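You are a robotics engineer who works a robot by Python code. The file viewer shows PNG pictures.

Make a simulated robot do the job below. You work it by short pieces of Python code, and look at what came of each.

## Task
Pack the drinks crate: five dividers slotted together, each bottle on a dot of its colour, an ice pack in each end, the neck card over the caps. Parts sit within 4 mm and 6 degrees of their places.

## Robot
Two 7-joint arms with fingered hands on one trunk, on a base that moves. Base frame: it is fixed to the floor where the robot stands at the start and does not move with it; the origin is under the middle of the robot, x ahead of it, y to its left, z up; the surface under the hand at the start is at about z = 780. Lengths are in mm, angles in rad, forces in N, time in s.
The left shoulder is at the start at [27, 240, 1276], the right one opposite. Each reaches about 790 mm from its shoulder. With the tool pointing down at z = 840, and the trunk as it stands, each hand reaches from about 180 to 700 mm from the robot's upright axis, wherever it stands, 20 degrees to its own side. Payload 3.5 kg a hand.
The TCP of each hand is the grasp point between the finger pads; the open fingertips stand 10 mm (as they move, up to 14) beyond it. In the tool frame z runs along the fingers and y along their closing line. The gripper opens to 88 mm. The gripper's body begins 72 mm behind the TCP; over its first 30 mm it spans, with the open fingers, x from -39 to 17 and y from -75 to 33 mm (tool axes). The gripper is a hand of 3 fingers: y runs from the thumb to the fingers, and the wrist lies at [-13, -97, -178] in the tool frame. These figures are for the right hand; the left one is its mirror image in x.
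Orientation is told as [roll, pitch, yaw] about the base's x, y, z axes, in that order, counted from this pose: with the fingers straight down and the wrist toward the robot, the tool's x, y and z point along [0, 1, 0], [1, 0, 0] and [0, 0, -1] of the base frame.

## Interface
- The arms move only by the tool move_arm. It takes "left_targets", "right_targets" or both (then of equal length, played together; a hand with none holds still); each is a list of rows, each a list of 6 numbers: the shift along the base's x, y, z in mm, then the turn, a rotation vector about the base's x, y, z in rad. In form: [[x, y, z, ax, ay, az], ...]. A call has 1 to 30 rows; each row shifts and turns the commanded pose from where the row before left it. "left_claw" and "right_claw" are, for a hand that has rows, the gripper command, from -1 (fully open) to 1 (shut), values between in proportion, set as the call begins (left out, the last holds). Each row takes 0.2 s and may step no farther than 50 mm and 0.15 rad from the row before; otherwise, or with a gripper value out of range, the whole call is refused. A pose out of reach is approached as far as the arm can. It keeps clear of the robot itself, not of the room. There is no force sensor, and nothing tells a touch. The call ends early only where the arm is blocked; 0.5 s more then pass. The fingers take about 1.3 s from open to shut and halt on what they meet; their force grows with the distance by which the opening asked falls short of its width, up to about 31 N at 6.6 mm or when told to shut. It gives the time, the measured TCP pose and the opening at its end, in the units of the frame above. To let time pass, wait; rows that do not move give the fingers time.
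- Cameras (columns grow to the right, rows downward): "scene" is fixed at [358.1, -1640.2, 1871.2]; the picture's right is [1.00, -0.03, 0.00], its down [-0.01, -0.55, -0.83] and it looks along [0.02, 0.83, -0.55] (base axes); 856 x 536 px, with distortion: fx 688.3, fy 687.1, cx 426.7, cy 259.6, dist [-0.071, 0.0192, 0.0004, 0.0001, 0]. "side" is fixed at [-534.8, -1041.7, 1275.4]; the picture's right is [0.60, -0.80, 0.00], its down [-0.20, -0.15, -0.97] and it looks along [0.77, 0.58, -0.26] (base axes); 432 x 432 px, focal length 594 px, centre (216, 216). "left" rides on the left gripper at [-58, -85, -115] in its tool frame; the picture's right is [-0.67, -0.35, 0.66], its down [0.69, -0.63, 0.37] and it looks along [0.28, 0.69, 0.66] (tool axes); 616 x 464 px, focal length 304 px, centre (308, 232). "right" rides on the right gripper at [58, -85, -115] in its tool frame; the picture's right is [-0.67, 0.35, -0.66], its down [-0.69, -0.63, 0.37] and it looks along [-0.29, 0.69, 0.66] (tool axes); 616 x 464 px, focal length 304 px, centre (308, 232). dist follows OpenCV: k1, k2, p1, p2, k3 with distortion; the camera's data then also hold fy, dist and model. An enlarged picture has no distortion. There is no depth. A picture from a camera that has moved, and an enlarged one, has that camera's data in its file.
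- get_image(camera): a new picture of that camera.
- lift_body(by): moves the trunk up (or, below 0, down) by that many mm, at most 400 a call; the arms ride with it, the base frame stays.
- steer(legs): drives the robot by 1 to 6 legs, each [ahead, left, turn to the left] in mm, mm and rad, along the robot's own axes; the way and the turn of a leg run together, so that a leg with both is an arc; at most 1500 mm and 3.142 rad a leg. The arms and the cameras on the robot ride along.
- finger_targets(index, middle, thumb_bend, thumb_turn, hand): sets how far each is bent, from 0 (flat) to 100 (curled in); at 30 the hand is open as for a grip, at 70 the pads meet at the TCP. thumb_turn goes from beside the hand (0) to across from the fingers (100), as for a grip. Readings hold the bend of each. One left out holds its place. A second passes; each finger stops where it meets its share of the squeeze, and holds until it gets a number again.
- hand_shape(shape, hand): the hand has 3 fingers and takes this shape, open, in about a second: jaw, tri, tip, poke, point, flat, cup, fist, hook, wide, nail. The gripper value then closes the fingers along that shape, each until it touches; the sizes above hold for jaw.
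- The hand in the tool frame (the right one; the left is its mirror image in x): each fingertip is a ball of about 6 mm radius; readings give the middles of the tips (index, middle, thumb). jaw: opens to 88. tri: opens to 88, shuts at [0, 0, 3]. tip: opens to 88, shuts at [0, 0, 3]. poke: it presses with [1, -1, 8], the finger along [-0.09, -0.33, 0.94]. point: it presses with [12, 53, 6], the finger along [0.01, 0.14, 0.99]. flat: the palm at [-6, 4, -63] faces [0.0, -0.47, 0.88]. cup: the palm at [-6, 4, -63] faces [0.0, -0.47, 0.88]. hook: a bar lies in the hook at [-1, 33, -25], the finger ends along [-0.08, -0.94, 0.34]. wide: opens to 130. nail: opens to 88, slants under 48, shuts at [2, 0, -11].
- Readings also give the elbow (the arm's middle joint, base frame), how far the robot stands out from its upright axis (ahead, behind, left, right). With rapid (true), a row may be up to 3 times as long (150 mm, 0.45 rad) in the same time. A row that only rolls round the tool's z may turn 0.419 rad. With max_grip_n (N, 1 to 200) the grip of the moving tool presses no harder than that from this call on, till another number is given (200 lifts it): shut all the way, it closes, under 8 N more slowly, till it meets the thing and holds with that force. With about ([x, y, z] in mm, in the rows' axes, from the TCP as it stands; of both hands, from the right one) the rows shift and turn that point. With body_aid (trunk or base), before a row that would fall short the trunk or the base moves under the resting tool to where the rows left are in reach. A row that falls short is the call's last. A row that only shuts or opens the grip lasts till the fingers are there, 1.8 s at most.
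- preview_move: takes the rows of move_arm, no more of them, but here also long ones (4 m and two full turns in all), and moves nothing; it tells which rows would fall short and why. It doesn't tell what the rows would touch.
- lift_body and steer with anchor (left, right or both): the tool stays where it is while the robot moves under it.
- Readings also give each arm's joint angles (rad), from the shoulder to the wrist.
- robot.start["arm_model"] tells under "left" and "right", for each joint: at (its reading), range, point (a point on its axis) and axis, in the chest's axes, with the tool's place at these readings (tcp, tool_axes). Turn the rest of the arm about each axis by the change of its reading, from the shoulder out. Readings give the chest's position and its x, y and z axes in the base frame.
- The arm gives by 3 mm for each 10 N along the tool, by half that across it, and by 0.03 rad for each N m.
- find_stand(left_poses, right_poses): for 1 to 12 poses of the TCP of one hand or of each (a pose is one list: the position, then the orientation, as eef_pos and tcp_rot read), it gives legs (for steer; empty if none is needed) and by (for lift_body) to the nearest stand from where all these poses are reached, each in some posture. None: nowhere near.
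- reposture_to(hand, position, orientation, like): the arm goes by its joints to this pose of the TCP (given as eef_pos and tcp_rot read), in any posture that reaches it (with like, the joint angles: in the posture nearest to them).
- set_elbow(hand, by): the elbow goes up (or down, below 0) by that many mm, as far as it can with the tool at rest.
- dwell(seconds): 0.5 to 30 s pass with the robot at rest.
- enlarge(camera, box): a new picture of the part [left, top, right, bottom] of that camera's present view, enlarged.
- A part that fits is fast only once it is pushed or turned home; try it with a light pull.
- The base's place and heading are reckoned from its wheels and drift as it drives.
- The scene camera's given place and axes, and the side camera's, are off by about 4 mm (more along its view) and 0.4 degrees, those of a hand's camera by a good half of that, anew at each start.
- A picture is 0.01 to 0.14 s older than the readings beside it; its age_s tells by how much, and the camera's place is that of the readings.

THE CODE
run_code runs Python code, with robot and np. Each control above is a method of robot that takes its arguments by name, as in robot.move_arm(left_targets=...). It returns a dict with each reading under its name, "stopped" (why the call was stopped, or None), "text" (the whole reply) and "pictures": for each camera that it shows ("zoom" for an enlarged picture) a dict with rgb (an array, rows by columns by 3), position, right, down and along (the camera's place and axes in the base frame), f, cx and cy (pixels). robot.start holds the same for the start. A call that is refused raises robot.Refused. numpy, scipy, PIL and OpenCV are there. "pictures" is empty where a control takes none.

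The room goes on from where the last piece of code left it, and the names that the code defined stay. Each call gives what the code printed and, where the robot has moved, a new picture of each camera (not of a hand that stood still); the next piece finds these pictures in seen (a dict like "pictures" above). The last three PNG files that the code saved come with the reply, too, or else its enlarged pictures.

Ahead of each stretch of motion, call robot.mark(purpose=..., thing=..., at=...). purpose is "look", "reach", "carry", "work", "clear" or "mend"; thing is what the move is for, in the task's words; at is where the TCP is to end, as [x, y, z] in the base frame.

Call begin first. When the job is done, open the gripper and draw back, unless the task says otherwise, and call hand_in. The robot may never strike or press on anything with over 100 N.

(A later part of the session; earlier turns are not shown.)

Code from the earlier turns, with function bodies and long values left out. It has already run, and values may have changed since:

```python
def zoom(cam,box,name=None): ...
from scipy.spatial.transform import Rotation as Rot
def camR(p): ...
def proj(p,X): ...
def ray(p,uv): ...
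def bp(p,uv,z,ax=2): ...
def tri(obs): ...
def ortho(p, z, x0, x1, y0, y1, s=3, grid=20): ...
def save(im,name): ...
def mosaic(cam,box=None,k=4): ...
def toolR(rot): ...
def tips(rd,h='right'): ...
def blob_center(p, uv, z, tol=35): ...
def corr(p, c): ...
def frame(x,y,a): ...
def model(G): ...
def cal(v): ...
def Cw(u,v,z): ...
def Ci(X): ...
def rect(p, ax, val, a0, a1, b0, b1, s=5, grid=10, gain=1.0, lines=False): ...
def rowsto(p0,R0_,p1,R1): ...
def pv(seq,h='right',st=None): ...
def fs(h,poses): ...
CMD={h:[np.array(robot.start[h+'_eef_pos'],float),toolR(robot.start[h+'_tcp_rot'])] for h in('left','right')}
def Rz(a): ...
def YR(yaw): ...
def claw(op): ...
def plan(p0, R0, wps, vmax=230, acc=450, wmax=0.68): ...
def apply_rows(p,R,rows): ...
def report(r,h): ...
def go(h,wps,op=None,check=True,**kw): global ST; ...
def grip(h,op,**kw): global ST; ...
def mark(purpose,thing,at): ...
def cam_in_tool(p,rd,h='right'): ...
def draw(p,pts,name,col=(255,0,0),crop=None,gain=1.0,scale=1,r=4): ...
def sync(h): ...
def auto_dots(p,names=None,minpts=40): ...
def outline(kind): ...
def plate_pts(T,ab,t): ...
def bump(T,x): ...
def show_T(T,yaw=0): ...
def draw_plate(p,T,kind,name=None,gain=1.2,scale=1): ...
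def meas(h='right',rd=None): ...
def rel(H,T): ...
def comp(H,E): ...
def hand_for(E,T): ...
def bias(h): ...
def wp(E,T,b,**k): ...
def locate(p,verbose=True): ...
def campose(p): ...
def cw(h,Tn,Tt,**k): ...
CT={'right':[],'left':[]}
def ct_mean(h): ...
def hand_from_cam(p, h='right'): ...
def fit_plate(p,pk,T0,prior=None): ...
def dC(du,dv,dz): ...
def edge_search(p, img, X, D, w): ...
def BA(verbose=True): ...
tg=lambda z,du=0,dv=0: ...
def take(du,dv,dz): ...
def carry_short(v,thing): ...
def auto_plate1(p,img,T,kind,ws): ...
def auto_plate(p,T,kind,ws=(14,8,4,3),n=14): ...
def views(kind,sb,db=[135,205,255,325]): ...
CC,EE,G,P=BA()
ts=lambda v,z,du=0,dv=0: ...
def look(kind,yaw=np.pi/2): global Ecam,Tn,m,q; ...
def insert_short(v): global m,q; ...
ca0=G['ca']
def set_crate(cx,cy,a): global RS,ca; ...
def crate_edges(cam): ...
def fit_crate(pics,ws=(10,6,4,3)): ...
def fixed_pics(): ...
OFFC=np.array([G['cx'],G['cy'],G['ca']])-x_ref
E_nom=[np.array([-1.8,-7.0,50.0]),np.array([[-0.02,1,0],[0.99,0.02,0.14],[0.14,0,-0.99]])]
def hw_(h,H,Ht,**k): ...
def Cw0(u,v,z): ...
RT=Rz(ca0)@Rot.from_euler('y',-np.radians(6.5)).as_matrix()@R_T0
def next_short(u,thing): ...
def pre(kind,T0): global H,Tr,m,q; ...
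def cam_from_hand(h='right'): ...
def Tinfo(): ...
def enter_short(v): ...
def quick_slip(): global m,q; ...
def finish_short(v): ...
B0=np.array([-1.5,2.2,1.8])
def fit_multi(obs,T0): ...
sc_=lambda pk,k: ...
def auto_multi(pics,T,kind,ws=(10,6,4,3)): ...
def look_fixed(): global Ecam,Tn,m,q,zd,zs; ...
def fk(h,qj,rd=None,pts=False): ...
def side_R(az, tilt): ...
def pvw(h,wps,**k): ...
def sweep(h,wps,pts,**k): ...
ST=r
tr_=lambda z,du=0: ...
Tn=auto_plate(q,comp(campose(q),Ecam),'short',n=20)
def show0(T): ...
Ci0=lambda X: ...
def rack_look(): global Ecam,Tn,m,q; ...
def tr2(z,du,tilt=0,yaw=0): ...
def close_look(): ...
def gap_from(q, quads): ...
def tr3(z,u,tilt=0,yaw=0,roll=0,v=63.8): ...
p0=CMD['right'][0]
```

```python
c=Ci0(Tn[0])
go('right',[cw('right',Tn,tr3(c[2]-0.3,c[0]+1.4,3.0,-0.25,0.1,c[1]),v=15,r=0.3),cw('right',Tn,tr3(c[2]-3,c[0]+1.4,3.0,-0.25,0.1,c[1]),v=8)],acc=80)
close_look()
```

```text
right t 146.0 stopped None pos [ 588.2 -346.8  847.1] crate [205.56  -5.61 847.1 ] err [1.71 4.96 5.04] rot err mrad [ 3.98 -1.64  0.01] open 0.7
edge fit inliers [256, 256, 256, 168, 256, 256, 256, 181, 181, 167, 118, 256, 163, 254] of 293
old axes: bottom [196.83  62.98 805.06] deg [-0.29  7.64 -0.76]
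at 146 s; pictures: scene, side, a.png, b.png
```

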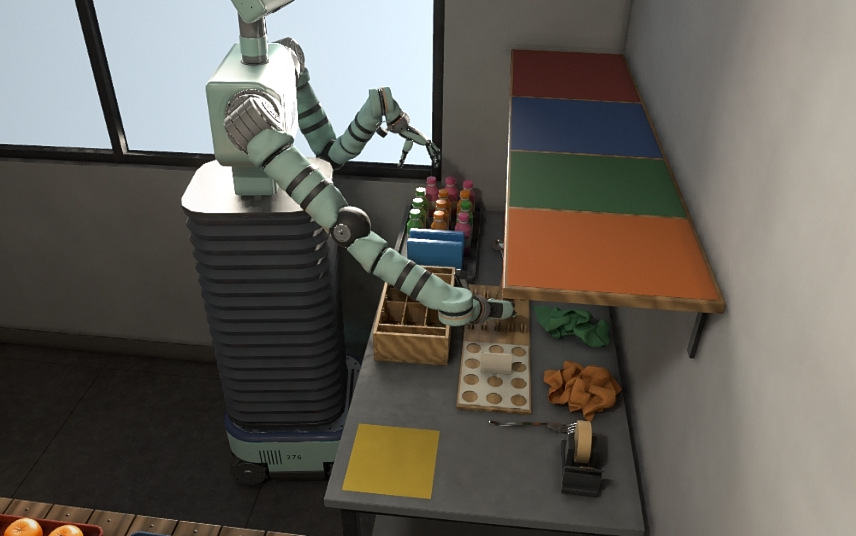

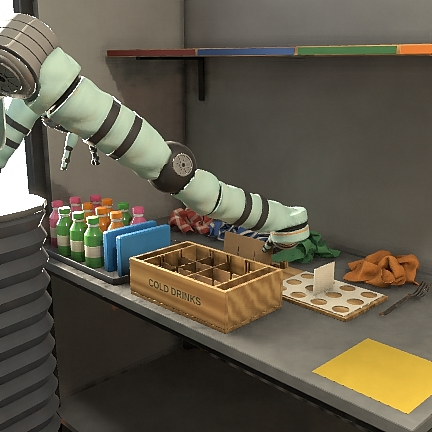

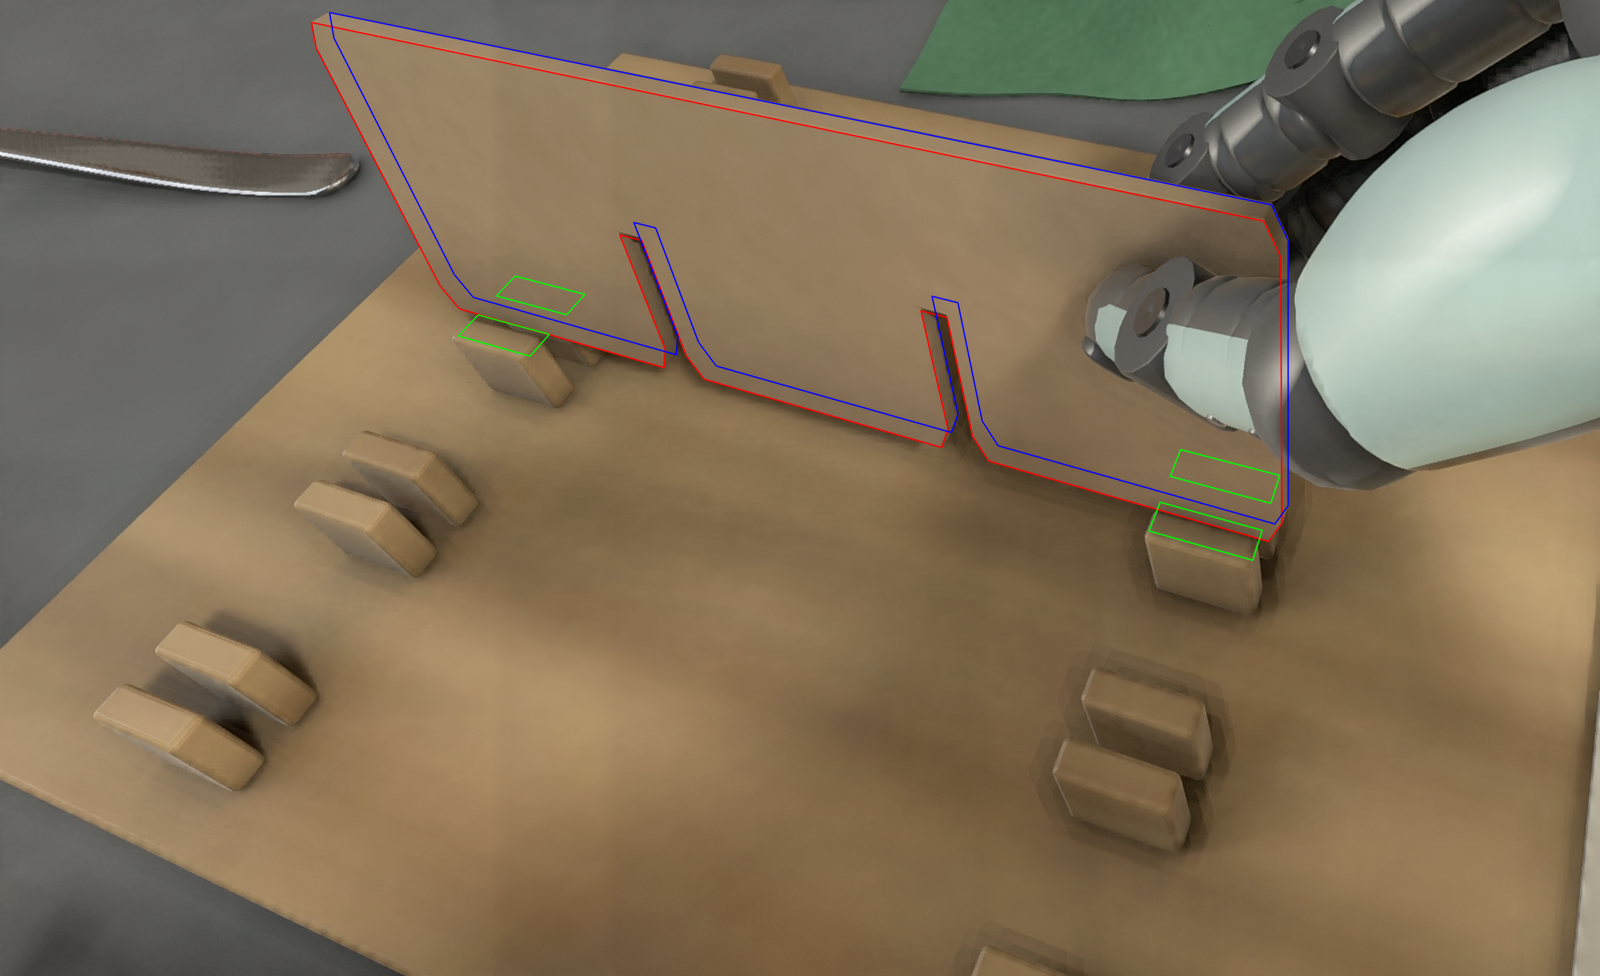

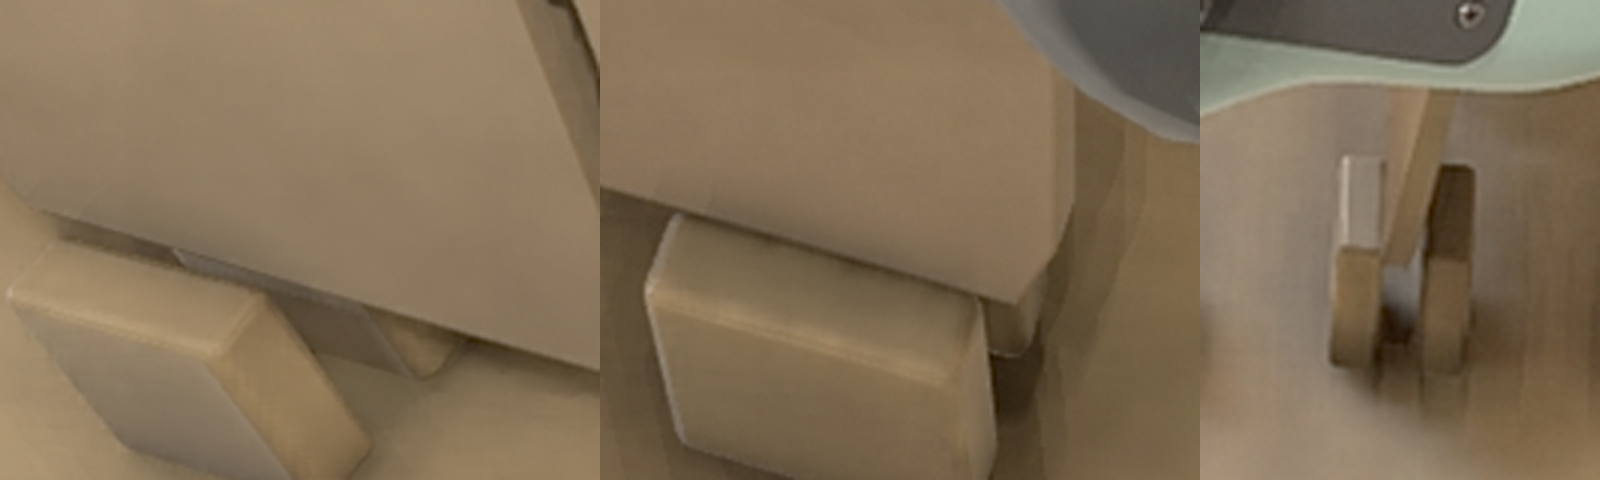

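```python
c=Ci0(Tn[0])
mark('mend','third short divider',Cw0(181,3,833))
wps=[cw('right',Tn,tr3(c[2]+11,c[0],7,-0.5,-0.3,c[1]),v=30,r=4),cw('right',Tn,tr3(c[2]+11,181.4,0.5,-0.2,-0.3,c[1]),v=45,r=5),cw('right',Tn,tr3(793,181.4,0.5,-0.2,-0.3,c[1]),v=25)]
go('right',wps,acc=150)
rack_look()
```

```text
right t 148.8 stopped None pos [ 566.8 -343.5  833.3] crate [183.92  -4.89 833.3 ] err [-0.5   5.57  2.88] rot err mrad [ 8.66 -0.88 -3.76] open 0.1
edge fit inliers [158, 161, 51, 58, 161, 47, 165, 157, 153, 85, 158, 250, 186, 248] of 293
old axes: bottom [184.55  63.1  788.67] deg [ 0.1  -6.44 -0.13]
at 149 s; pictures: scene, right, side, a.png
```

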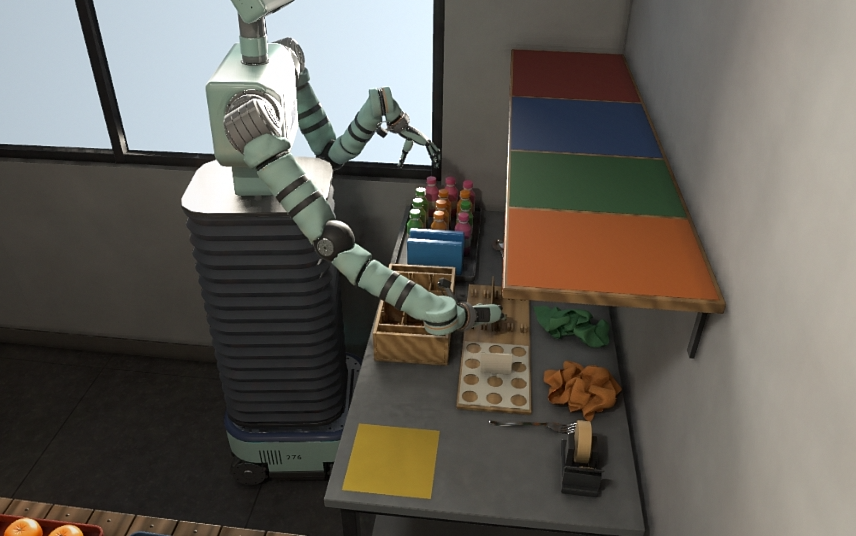

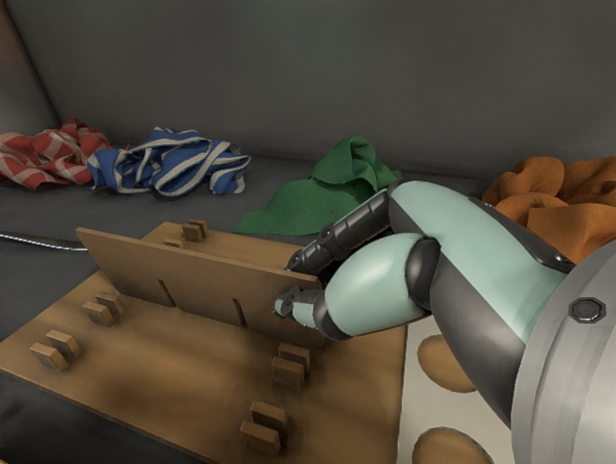

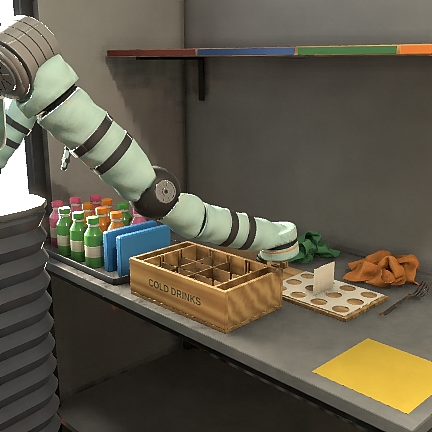

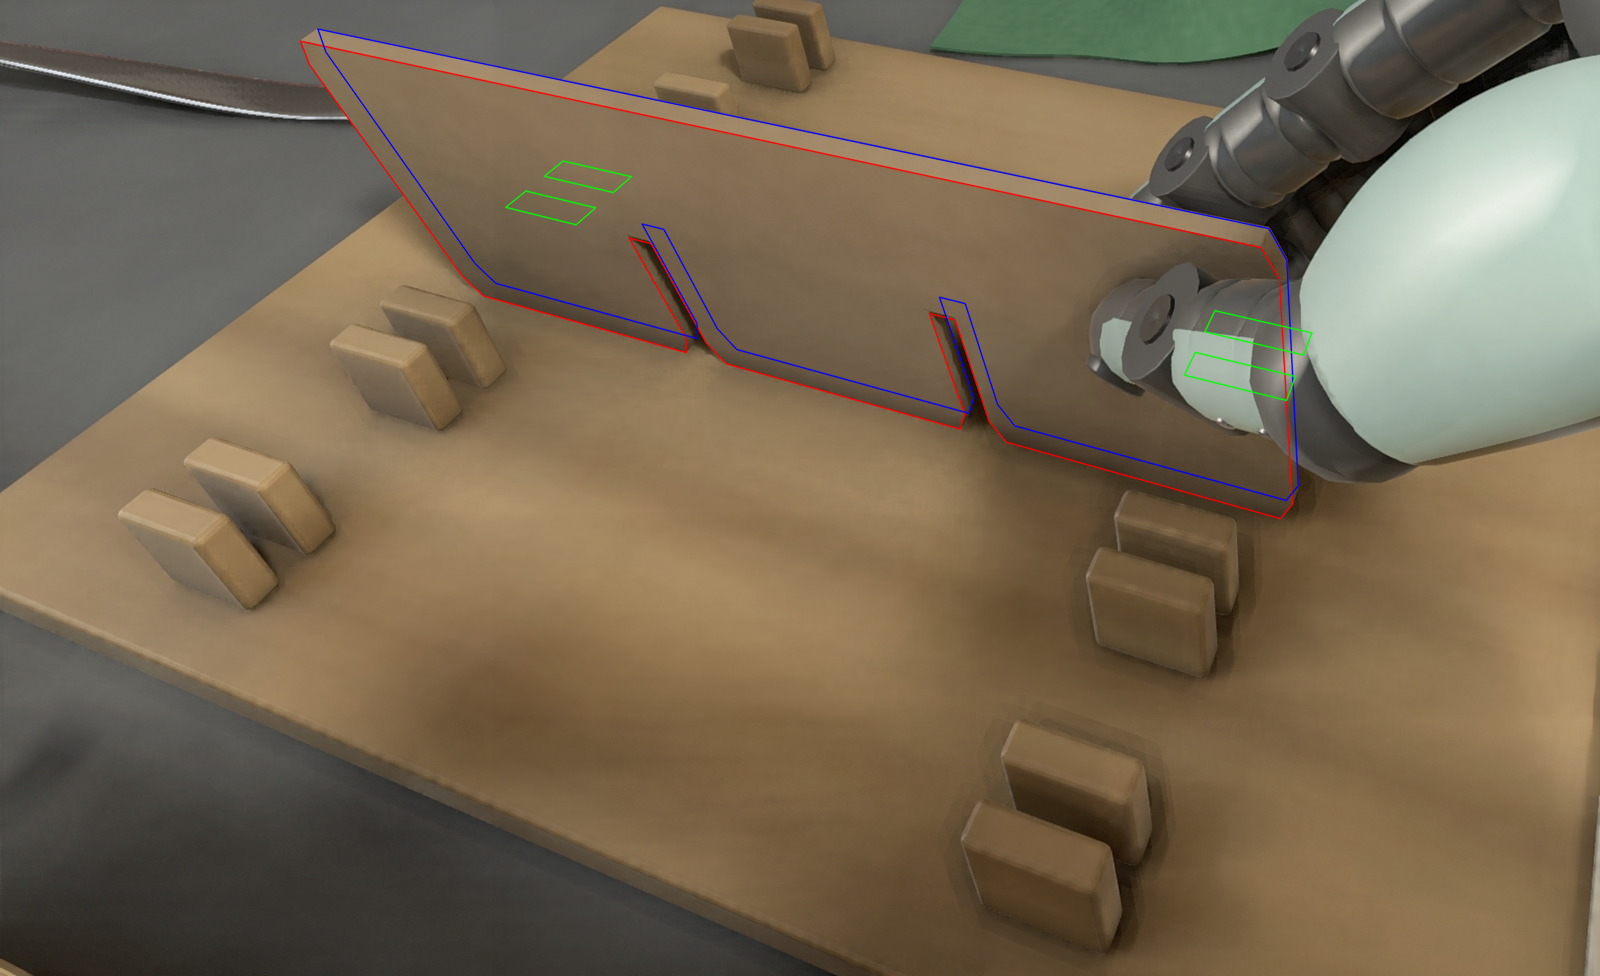

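```python
print(Ci0(meas()[0]), Rz(-ca0)@meas()[1], Rz(-ca0)@RT)
print('pinch',Ci0(plate_pts(Tn,[(-60,45)],0)), 'tips',Ci0(tips(ST)))
# where the TCP stands for a normal grip of an upright plate
Hn=hand_for(E_nom,[Cw0(184,63,788.3),Rz(ca0)]); print(Ci0(Hn[0]),Rz(-ca0)@Hn[1])
```

```text
[181.31  -0.02 833.3 ] [[-0.07  0.99  0.11]
 [ 0.66 -0.04  0.75]
 [ 0.75  0.13 -0.65]] [[-0.    0.99  0.11]
 [ 1.   -0.   -0.  ]
 [ 0.    0.11 -0.99]]
pinch [[179.37   3.03 833.27]] tips [[185.37   6.67 835.14]
 [187.    -5.2  825.04]
 [176.26   2.16 831.58]]
[183.14  64.55 839.18] [[-0.02  0.99  0.14]
 [ 1.    0.02  0.  ]
 [-0.    0.14 -0.99]]
at 149 s; pictures: none, as the robot has not moved
```

```python
mark('mend','third short divider',Cw0(184,64,840))
grip('right',10)
p0=CMD['right'][0]; R0=CMD['right'][1]
pt=Cw0(184.3,64.3,841)-B0
mid=p0+Rz(ca0)@np.array([3,3,2.])
go('right',[dict(p=mid,v=25,r=2),dict(p=pt,R=RT,v=110)],acc=200)
m=mosaic('right',[0,60,460,464],3); q=cal(m); CT['right'].append(rel(meas(),campose(m)))
Tr=auto_plate(q,[Cw0(184,63,788.3),Rz(ca0)],'short',ws=(24,14,8,4,3),n=16); show0(Tr); draw_plate(q,Tr,'short','a.png',gain=1.4)
print('hand',Ci0(hand_from_cam(q)[0]),'grip point',Ci0(plate_pts(Tr,[(0,49)],0)))
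```

```text
right t 150.2 stopped None pos [ 565.8 -344.2  830.1] crate [183.01  -5.71 830.1 ] err [-1.5   4.87 -0.32] rot err mrad [ 8.2   2.26 -0.9 ] open 8.9
  tips [[6.6, 10.9, 4.9], [-9.6, 11.4, 3.4], [-0.4, -12.7, 3.1]]
right t 153.7 stopped None pos [ 578.5 -276.3  840.8] crate [187.49  63.22 840.8 ] err [-1.55  6.09  1.6 ] rot err mrad [ 9.35 -4.89 -0.79] open 9.0
edge fit inliers [161, 159, 238, 159, 159, 234, 160, 155, 231, 234, 229, 230, 229, 229, 235, 231] of 295
old axes: bottom [185.37  61.58 788.9 ] deg [ 0.12 -6.33 -0.17]
hand [183.76  66.42 840.71] grip point [[179.96  61.49 837.6 ]]
at 154 s; pictures: scene, right, side, a.png
```

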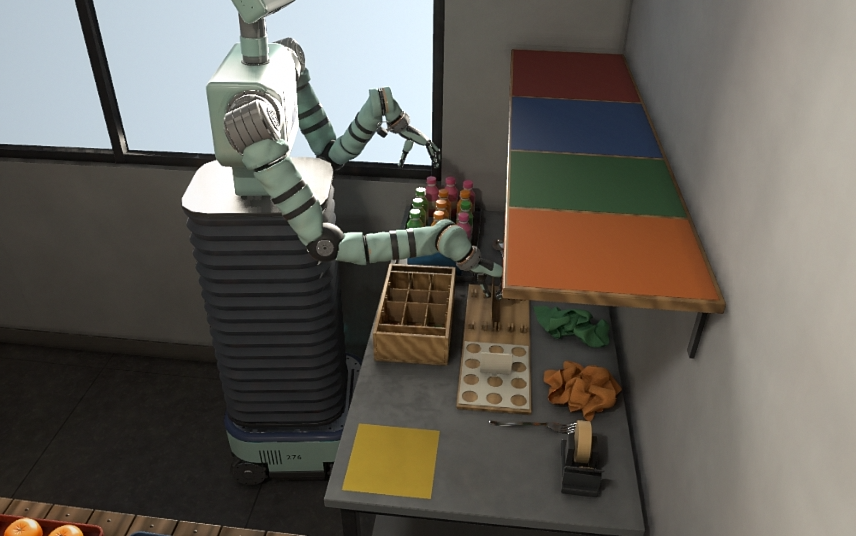

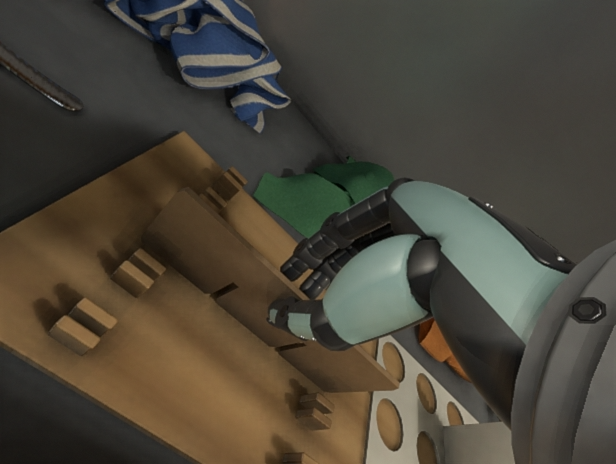

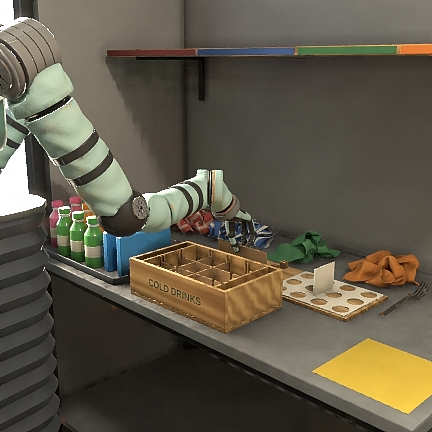

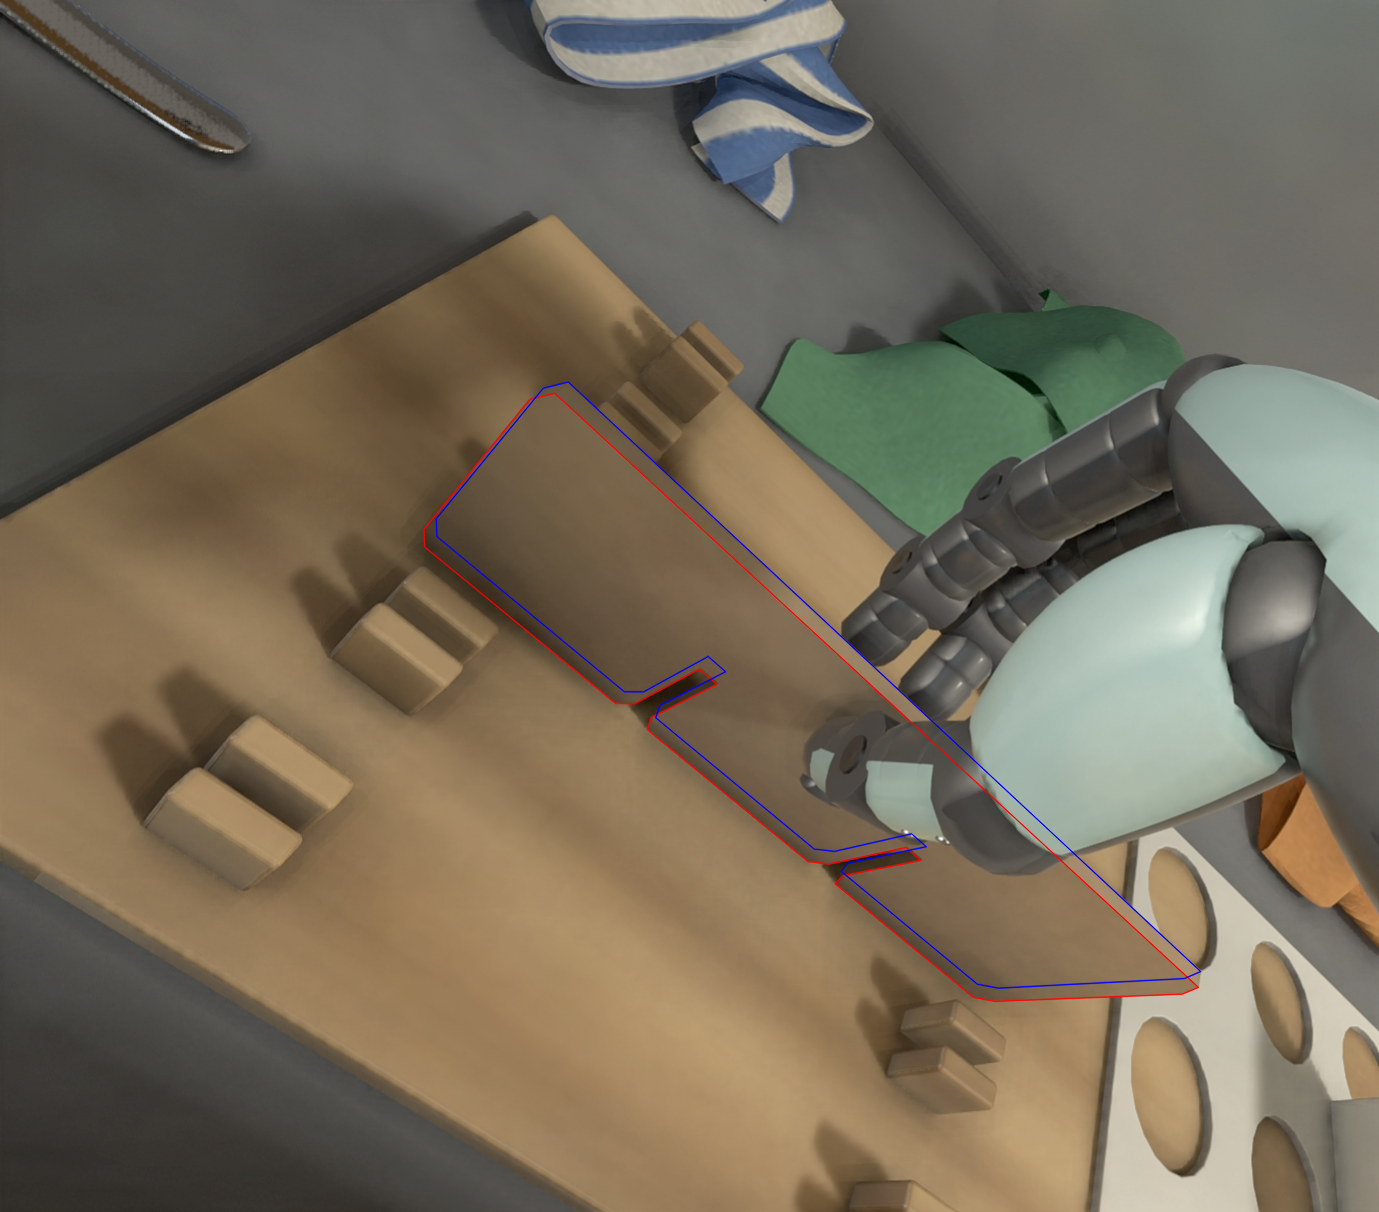

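```python
mark('reach','third short divider',Cw0(184.8,62.5,838.5))
go('right',[dict(p=CMD['right'][0]+Rz(ca0)@np.array([1.2,-3.8,-2.0]),v=25)],acc=150)
grip('right',0,max_grip_n=15)
m=mosaic('right',[0,60,460,464],3); q=cal(m); CT['right'].append(rel(meas(),campose(m)))
Tr=auto_plate(q,[Cw0(185,61.6,788.6),Rz(ca0)],'short',ws=(14,8,4,3),n=12); show0(Tr); draw_plate(q,Tr,'short','a.png',gain=1.4)
H=hand_from_cam(q); E=rel(H,Tr); Ecam=rel(campose(q),Tr); print(E)
```

```text
right t 155.2 stopped None pos [ 579.  -280.4  839.8] crate [188.48  59.21 839.8 ] err [-1.72  5.92  2.6 ] rot err mrad [ 9.35 -4.89 -0.79] open 9.0
right t 156.1 stopped None pos [ 579.  -280.7  839.5] crate [188.51  58.92 839.5 ] err [-1.72  5.62  2.3 ] rot err mrad [ 9.35 -4.89 -0.79] open 0.0
  tips [[4.3, 3.9, 2.8], [-9.4, 4.5, 3.6], [-0.2, -5.9, 2.0]]
edge fit inliers [168, 171, 75, 168, 172, 252, 248, 244, 248, 247, 245, 247] of 295
old axes: bottom [184.72  62.73 787.71] deg [ 0.09 -1.81  1.35]
[array([-1.55, -5.83, 50.33]), array([[ 0.02,  1.  ,  0.01],
       [ 1.  , -0.03,  0.08],
       [ 0.08,  0.01, -1.  ]])]
at 156 s; pictures: scene, right, side, a.png
```

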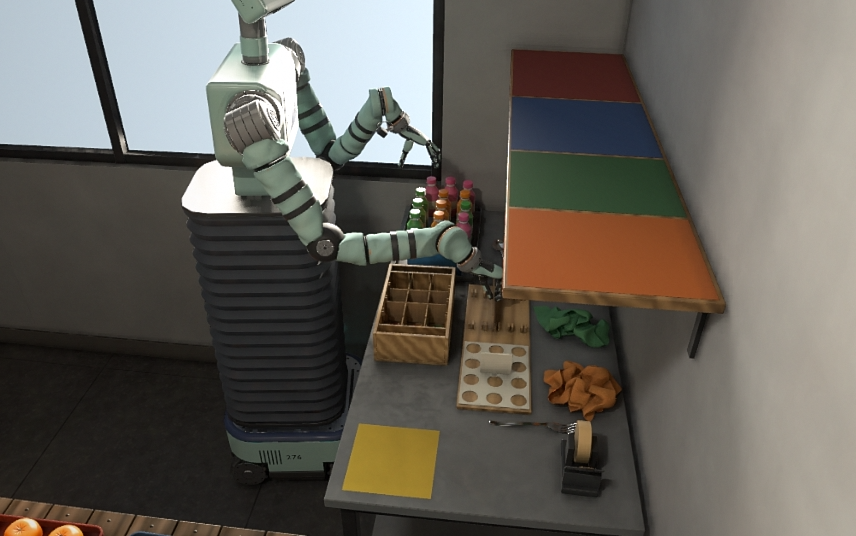

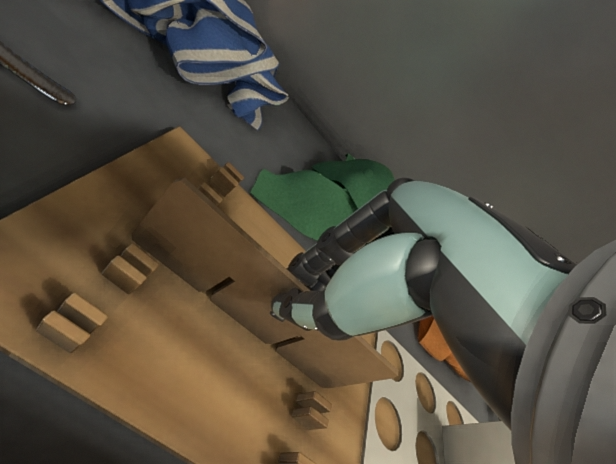

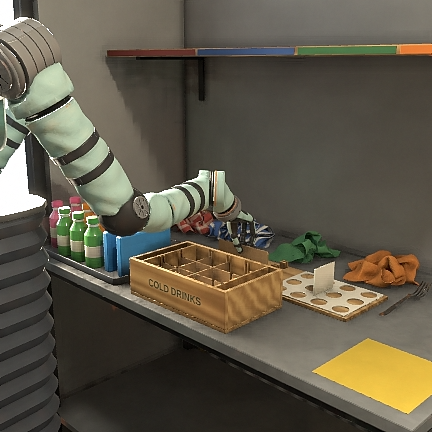

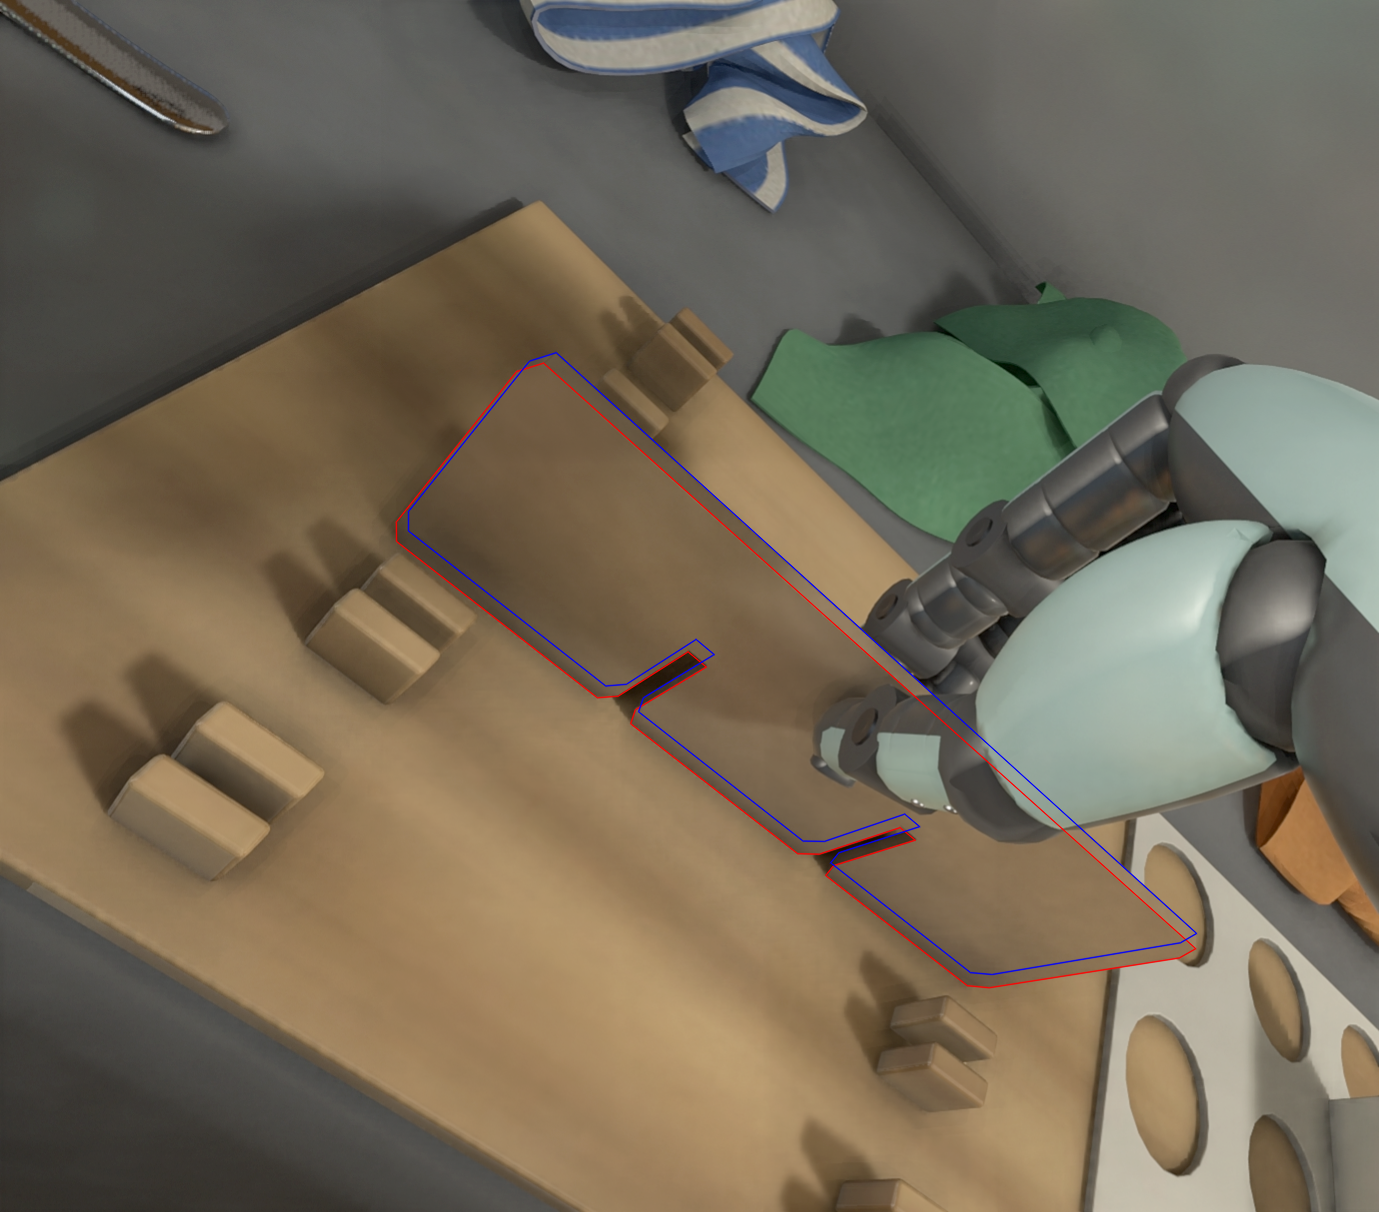

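```python
x=fit_crate(fixed_pics())+OFFC; print(x,G['cx'],G['cy'],G['ca'])
carry_short(-53,'third short divider')
m=mosaic('right',[0,60,460,464],3); q=cal(m); print(auto_dots(q).keys())
look('short'); views('short',[360,260,503,350],[182,218,262,298])
```

```text
crate [ 384.56 -316.32] -0.1212 inliers 874 of 1024
[ 384.77 -316.7    -0.12] 384.7894761337774 -316.6198732276704 -0.12002239698795732
right t 159.9 stopped None pos [ 376.5 -365.7  917.9] crate [ -2.35 -49.72 917.9 ] err [-2.53  4.01  0.54] rot err mrad [-0.05  8.25  4.21] open 0.0
dict_keys(['d20', 'd21', 'd30', 'd31'])
dots 4 shift [ 1.09 -0.17 -0.11] mrad [ 1.49  0.81 -1.62] rms 0.87
edge fit inliers [260, 126, 260, 127, 261, 262, 262, 261, 143, 263, 129, 261, 249, 261] of 295
bottom middle (crate axes) [ -3.34 -49.79 868.71] turn about u,v,z (deg) [ 0.06  2.3  -1.17]
at 160 s; pictures: scene, right, side, a.png, b.png, c.png
```

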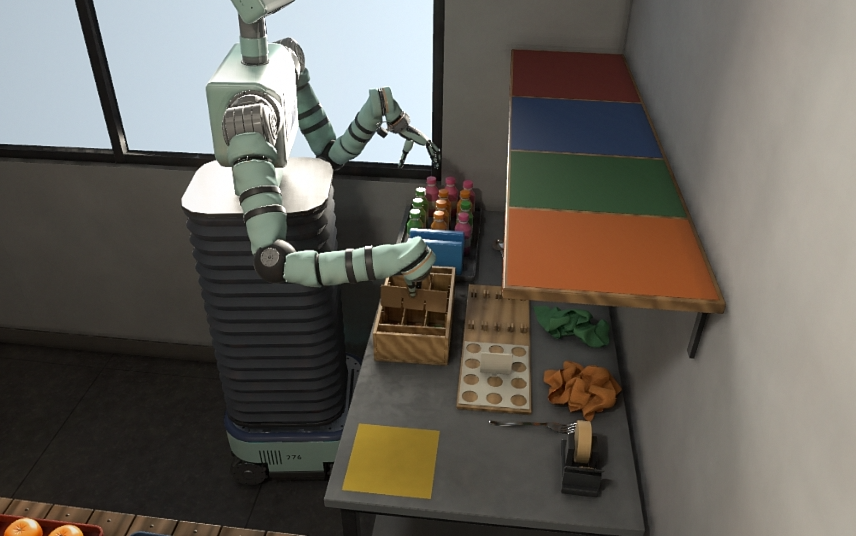

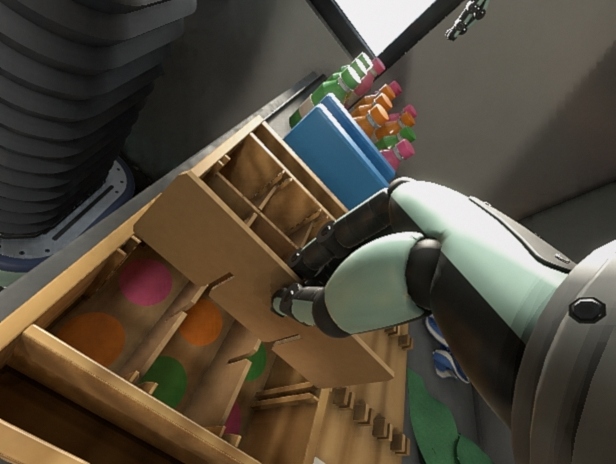

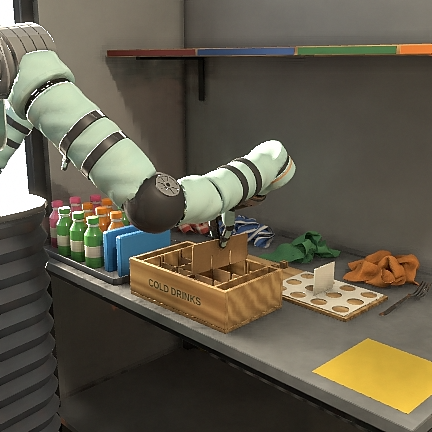

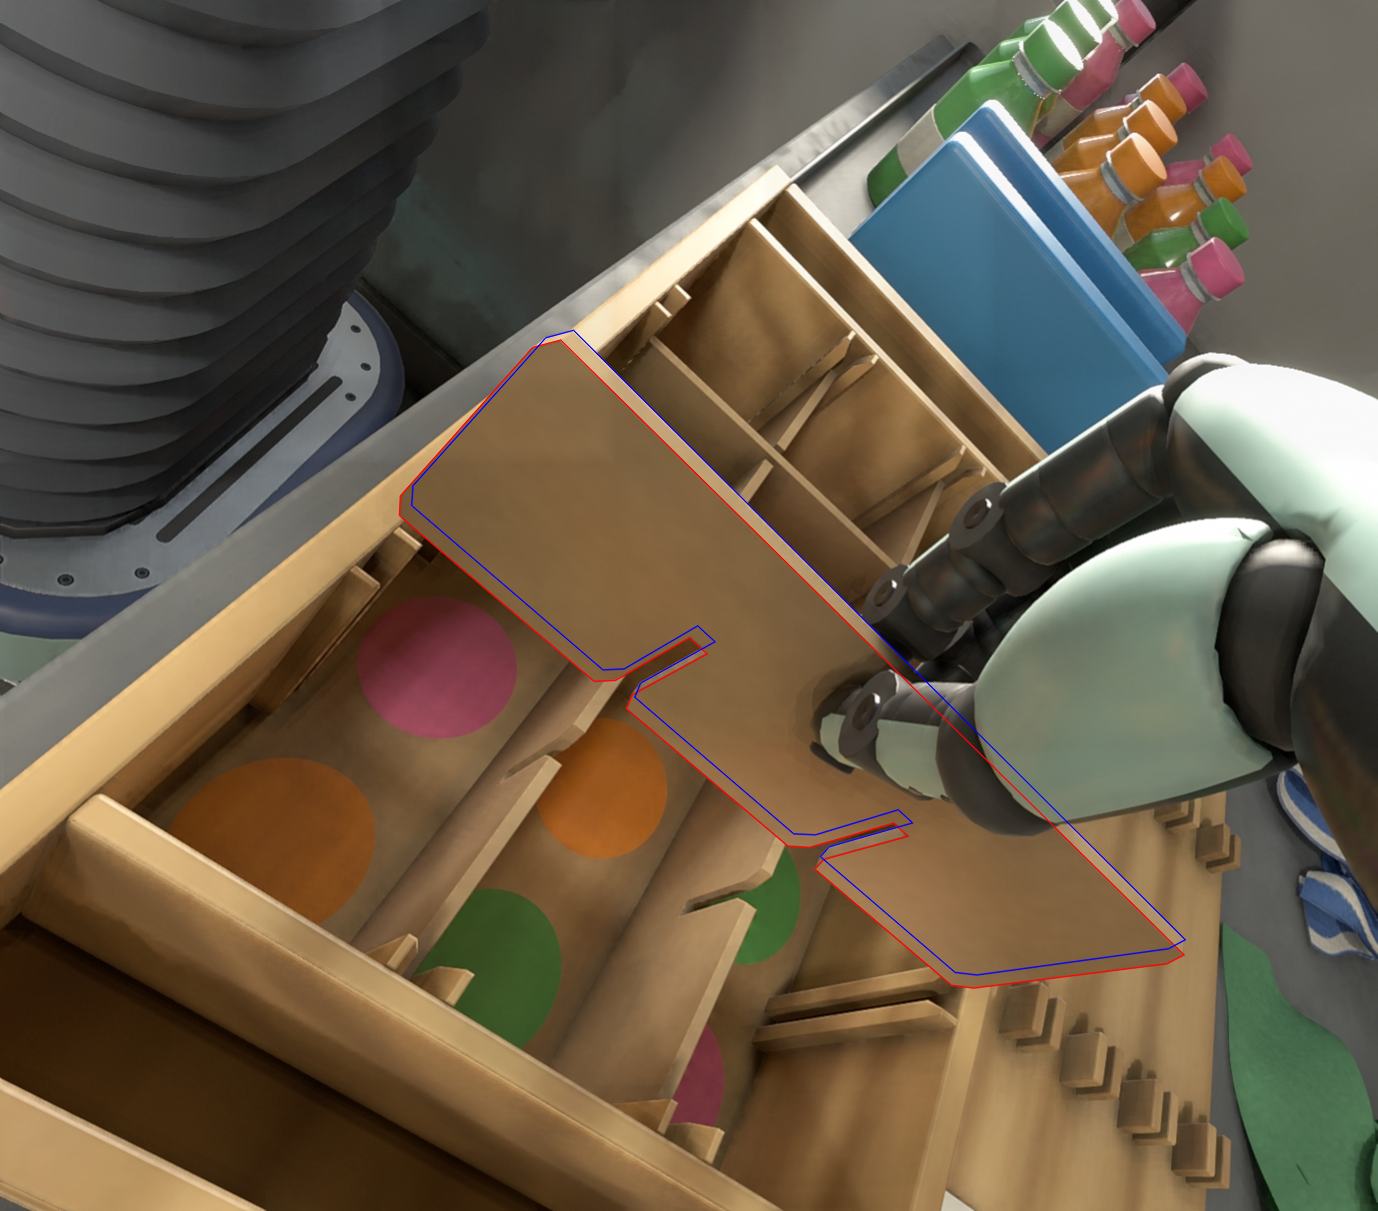

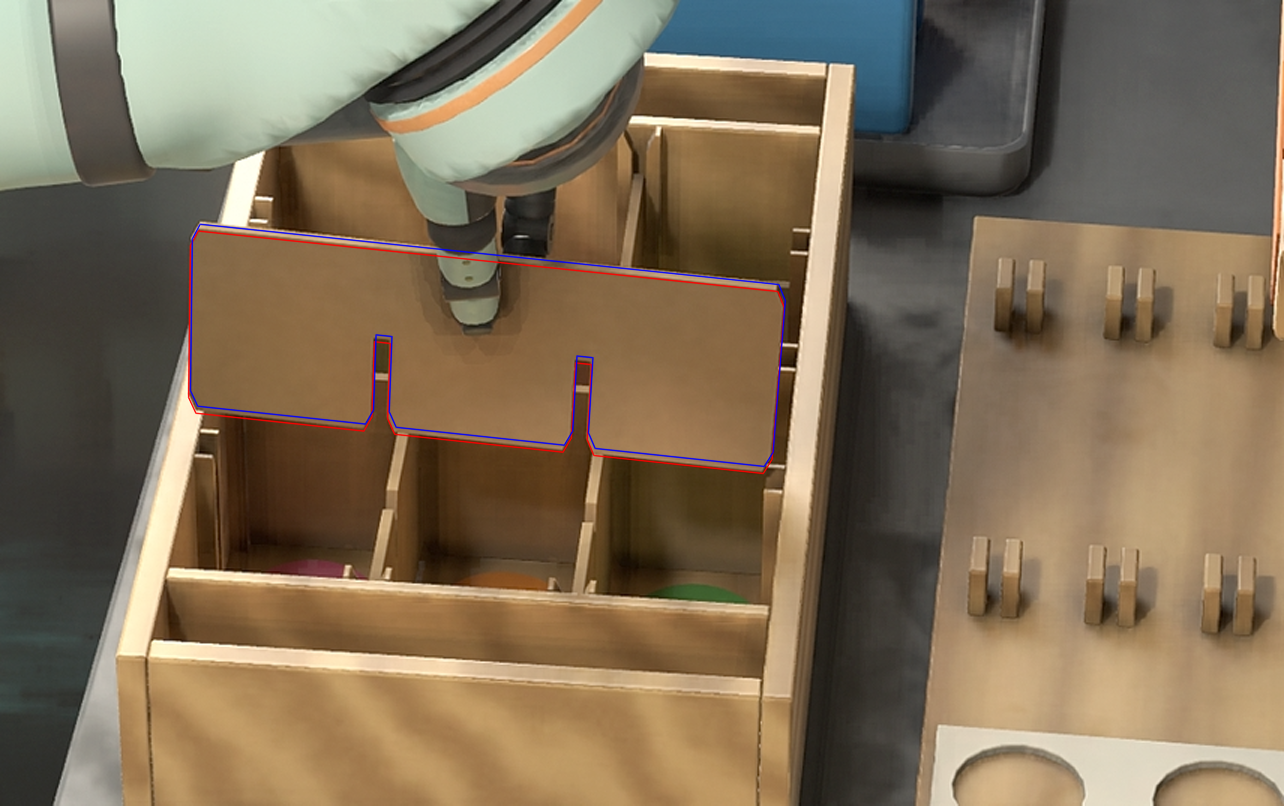

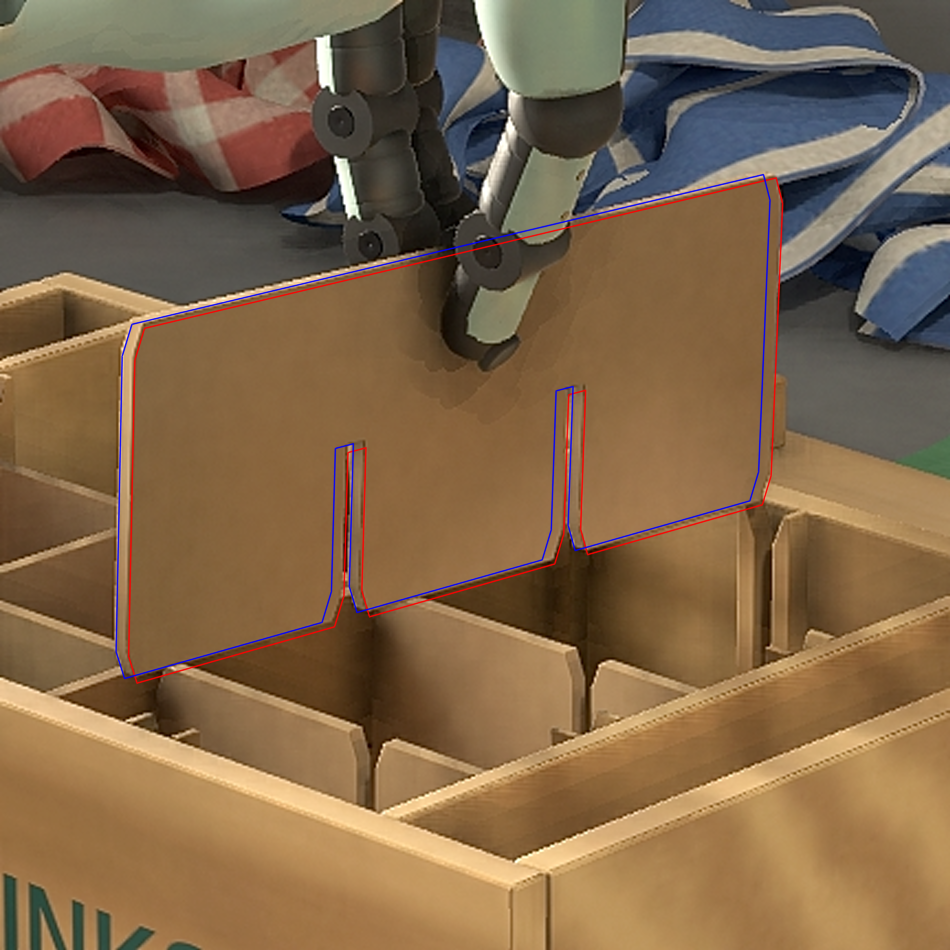

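```python
print(ST['right_fingertips'],ST['right_bend'])
go('right',[cw('right',Tn,ts(-53,867.5,0.2,0.2),v=20,r=1),cw('right',Tn,ts(-53,865,0.2,0.2),v=15)],acc=120)
look('short'); views('short',[360,260,503,350],[182,218,262,298]); print(ST['right_fingertips'],ST['right_bend'])
```

```text
[[6.3, 3.3, 2.8], [-8.8, 3.5, 2.9], [0.6, -5.5, 3.1]] [70.0, 71.0, 70.0, 100.0]
right t 161.2 stopped None pos [ 379.6 -369.8  914.8] crate [  1.22 -53.42 914.8 ] err [-0.73  2.98  1.03] rot err mrad [ 6.22  7.82 -0.58] open 0.0
dots 4 shift [ 0.92 -0.71 -0.66] mrad [0.27 1.15 0.62] rms 1.09
edge fit inliers [259, 260, 263, 261, 261, 260, 262, 262, 177, 263, 259, 261, 185, 260] of 295
bottom middle (crate axes) [  0.7  -53.98 865.78] turn about u,v,z (deg) [ 0.39  0.26 -0.31]
[[6.3, 3.3, 2.8], [-8.8, 3.5, 2.9], [0.6, -5.5, 3.1]] [70.0, 71.0, 70.0, 100.0]
at 161 s; pictures: scene, right, side, a.png, b.png, c.png
```

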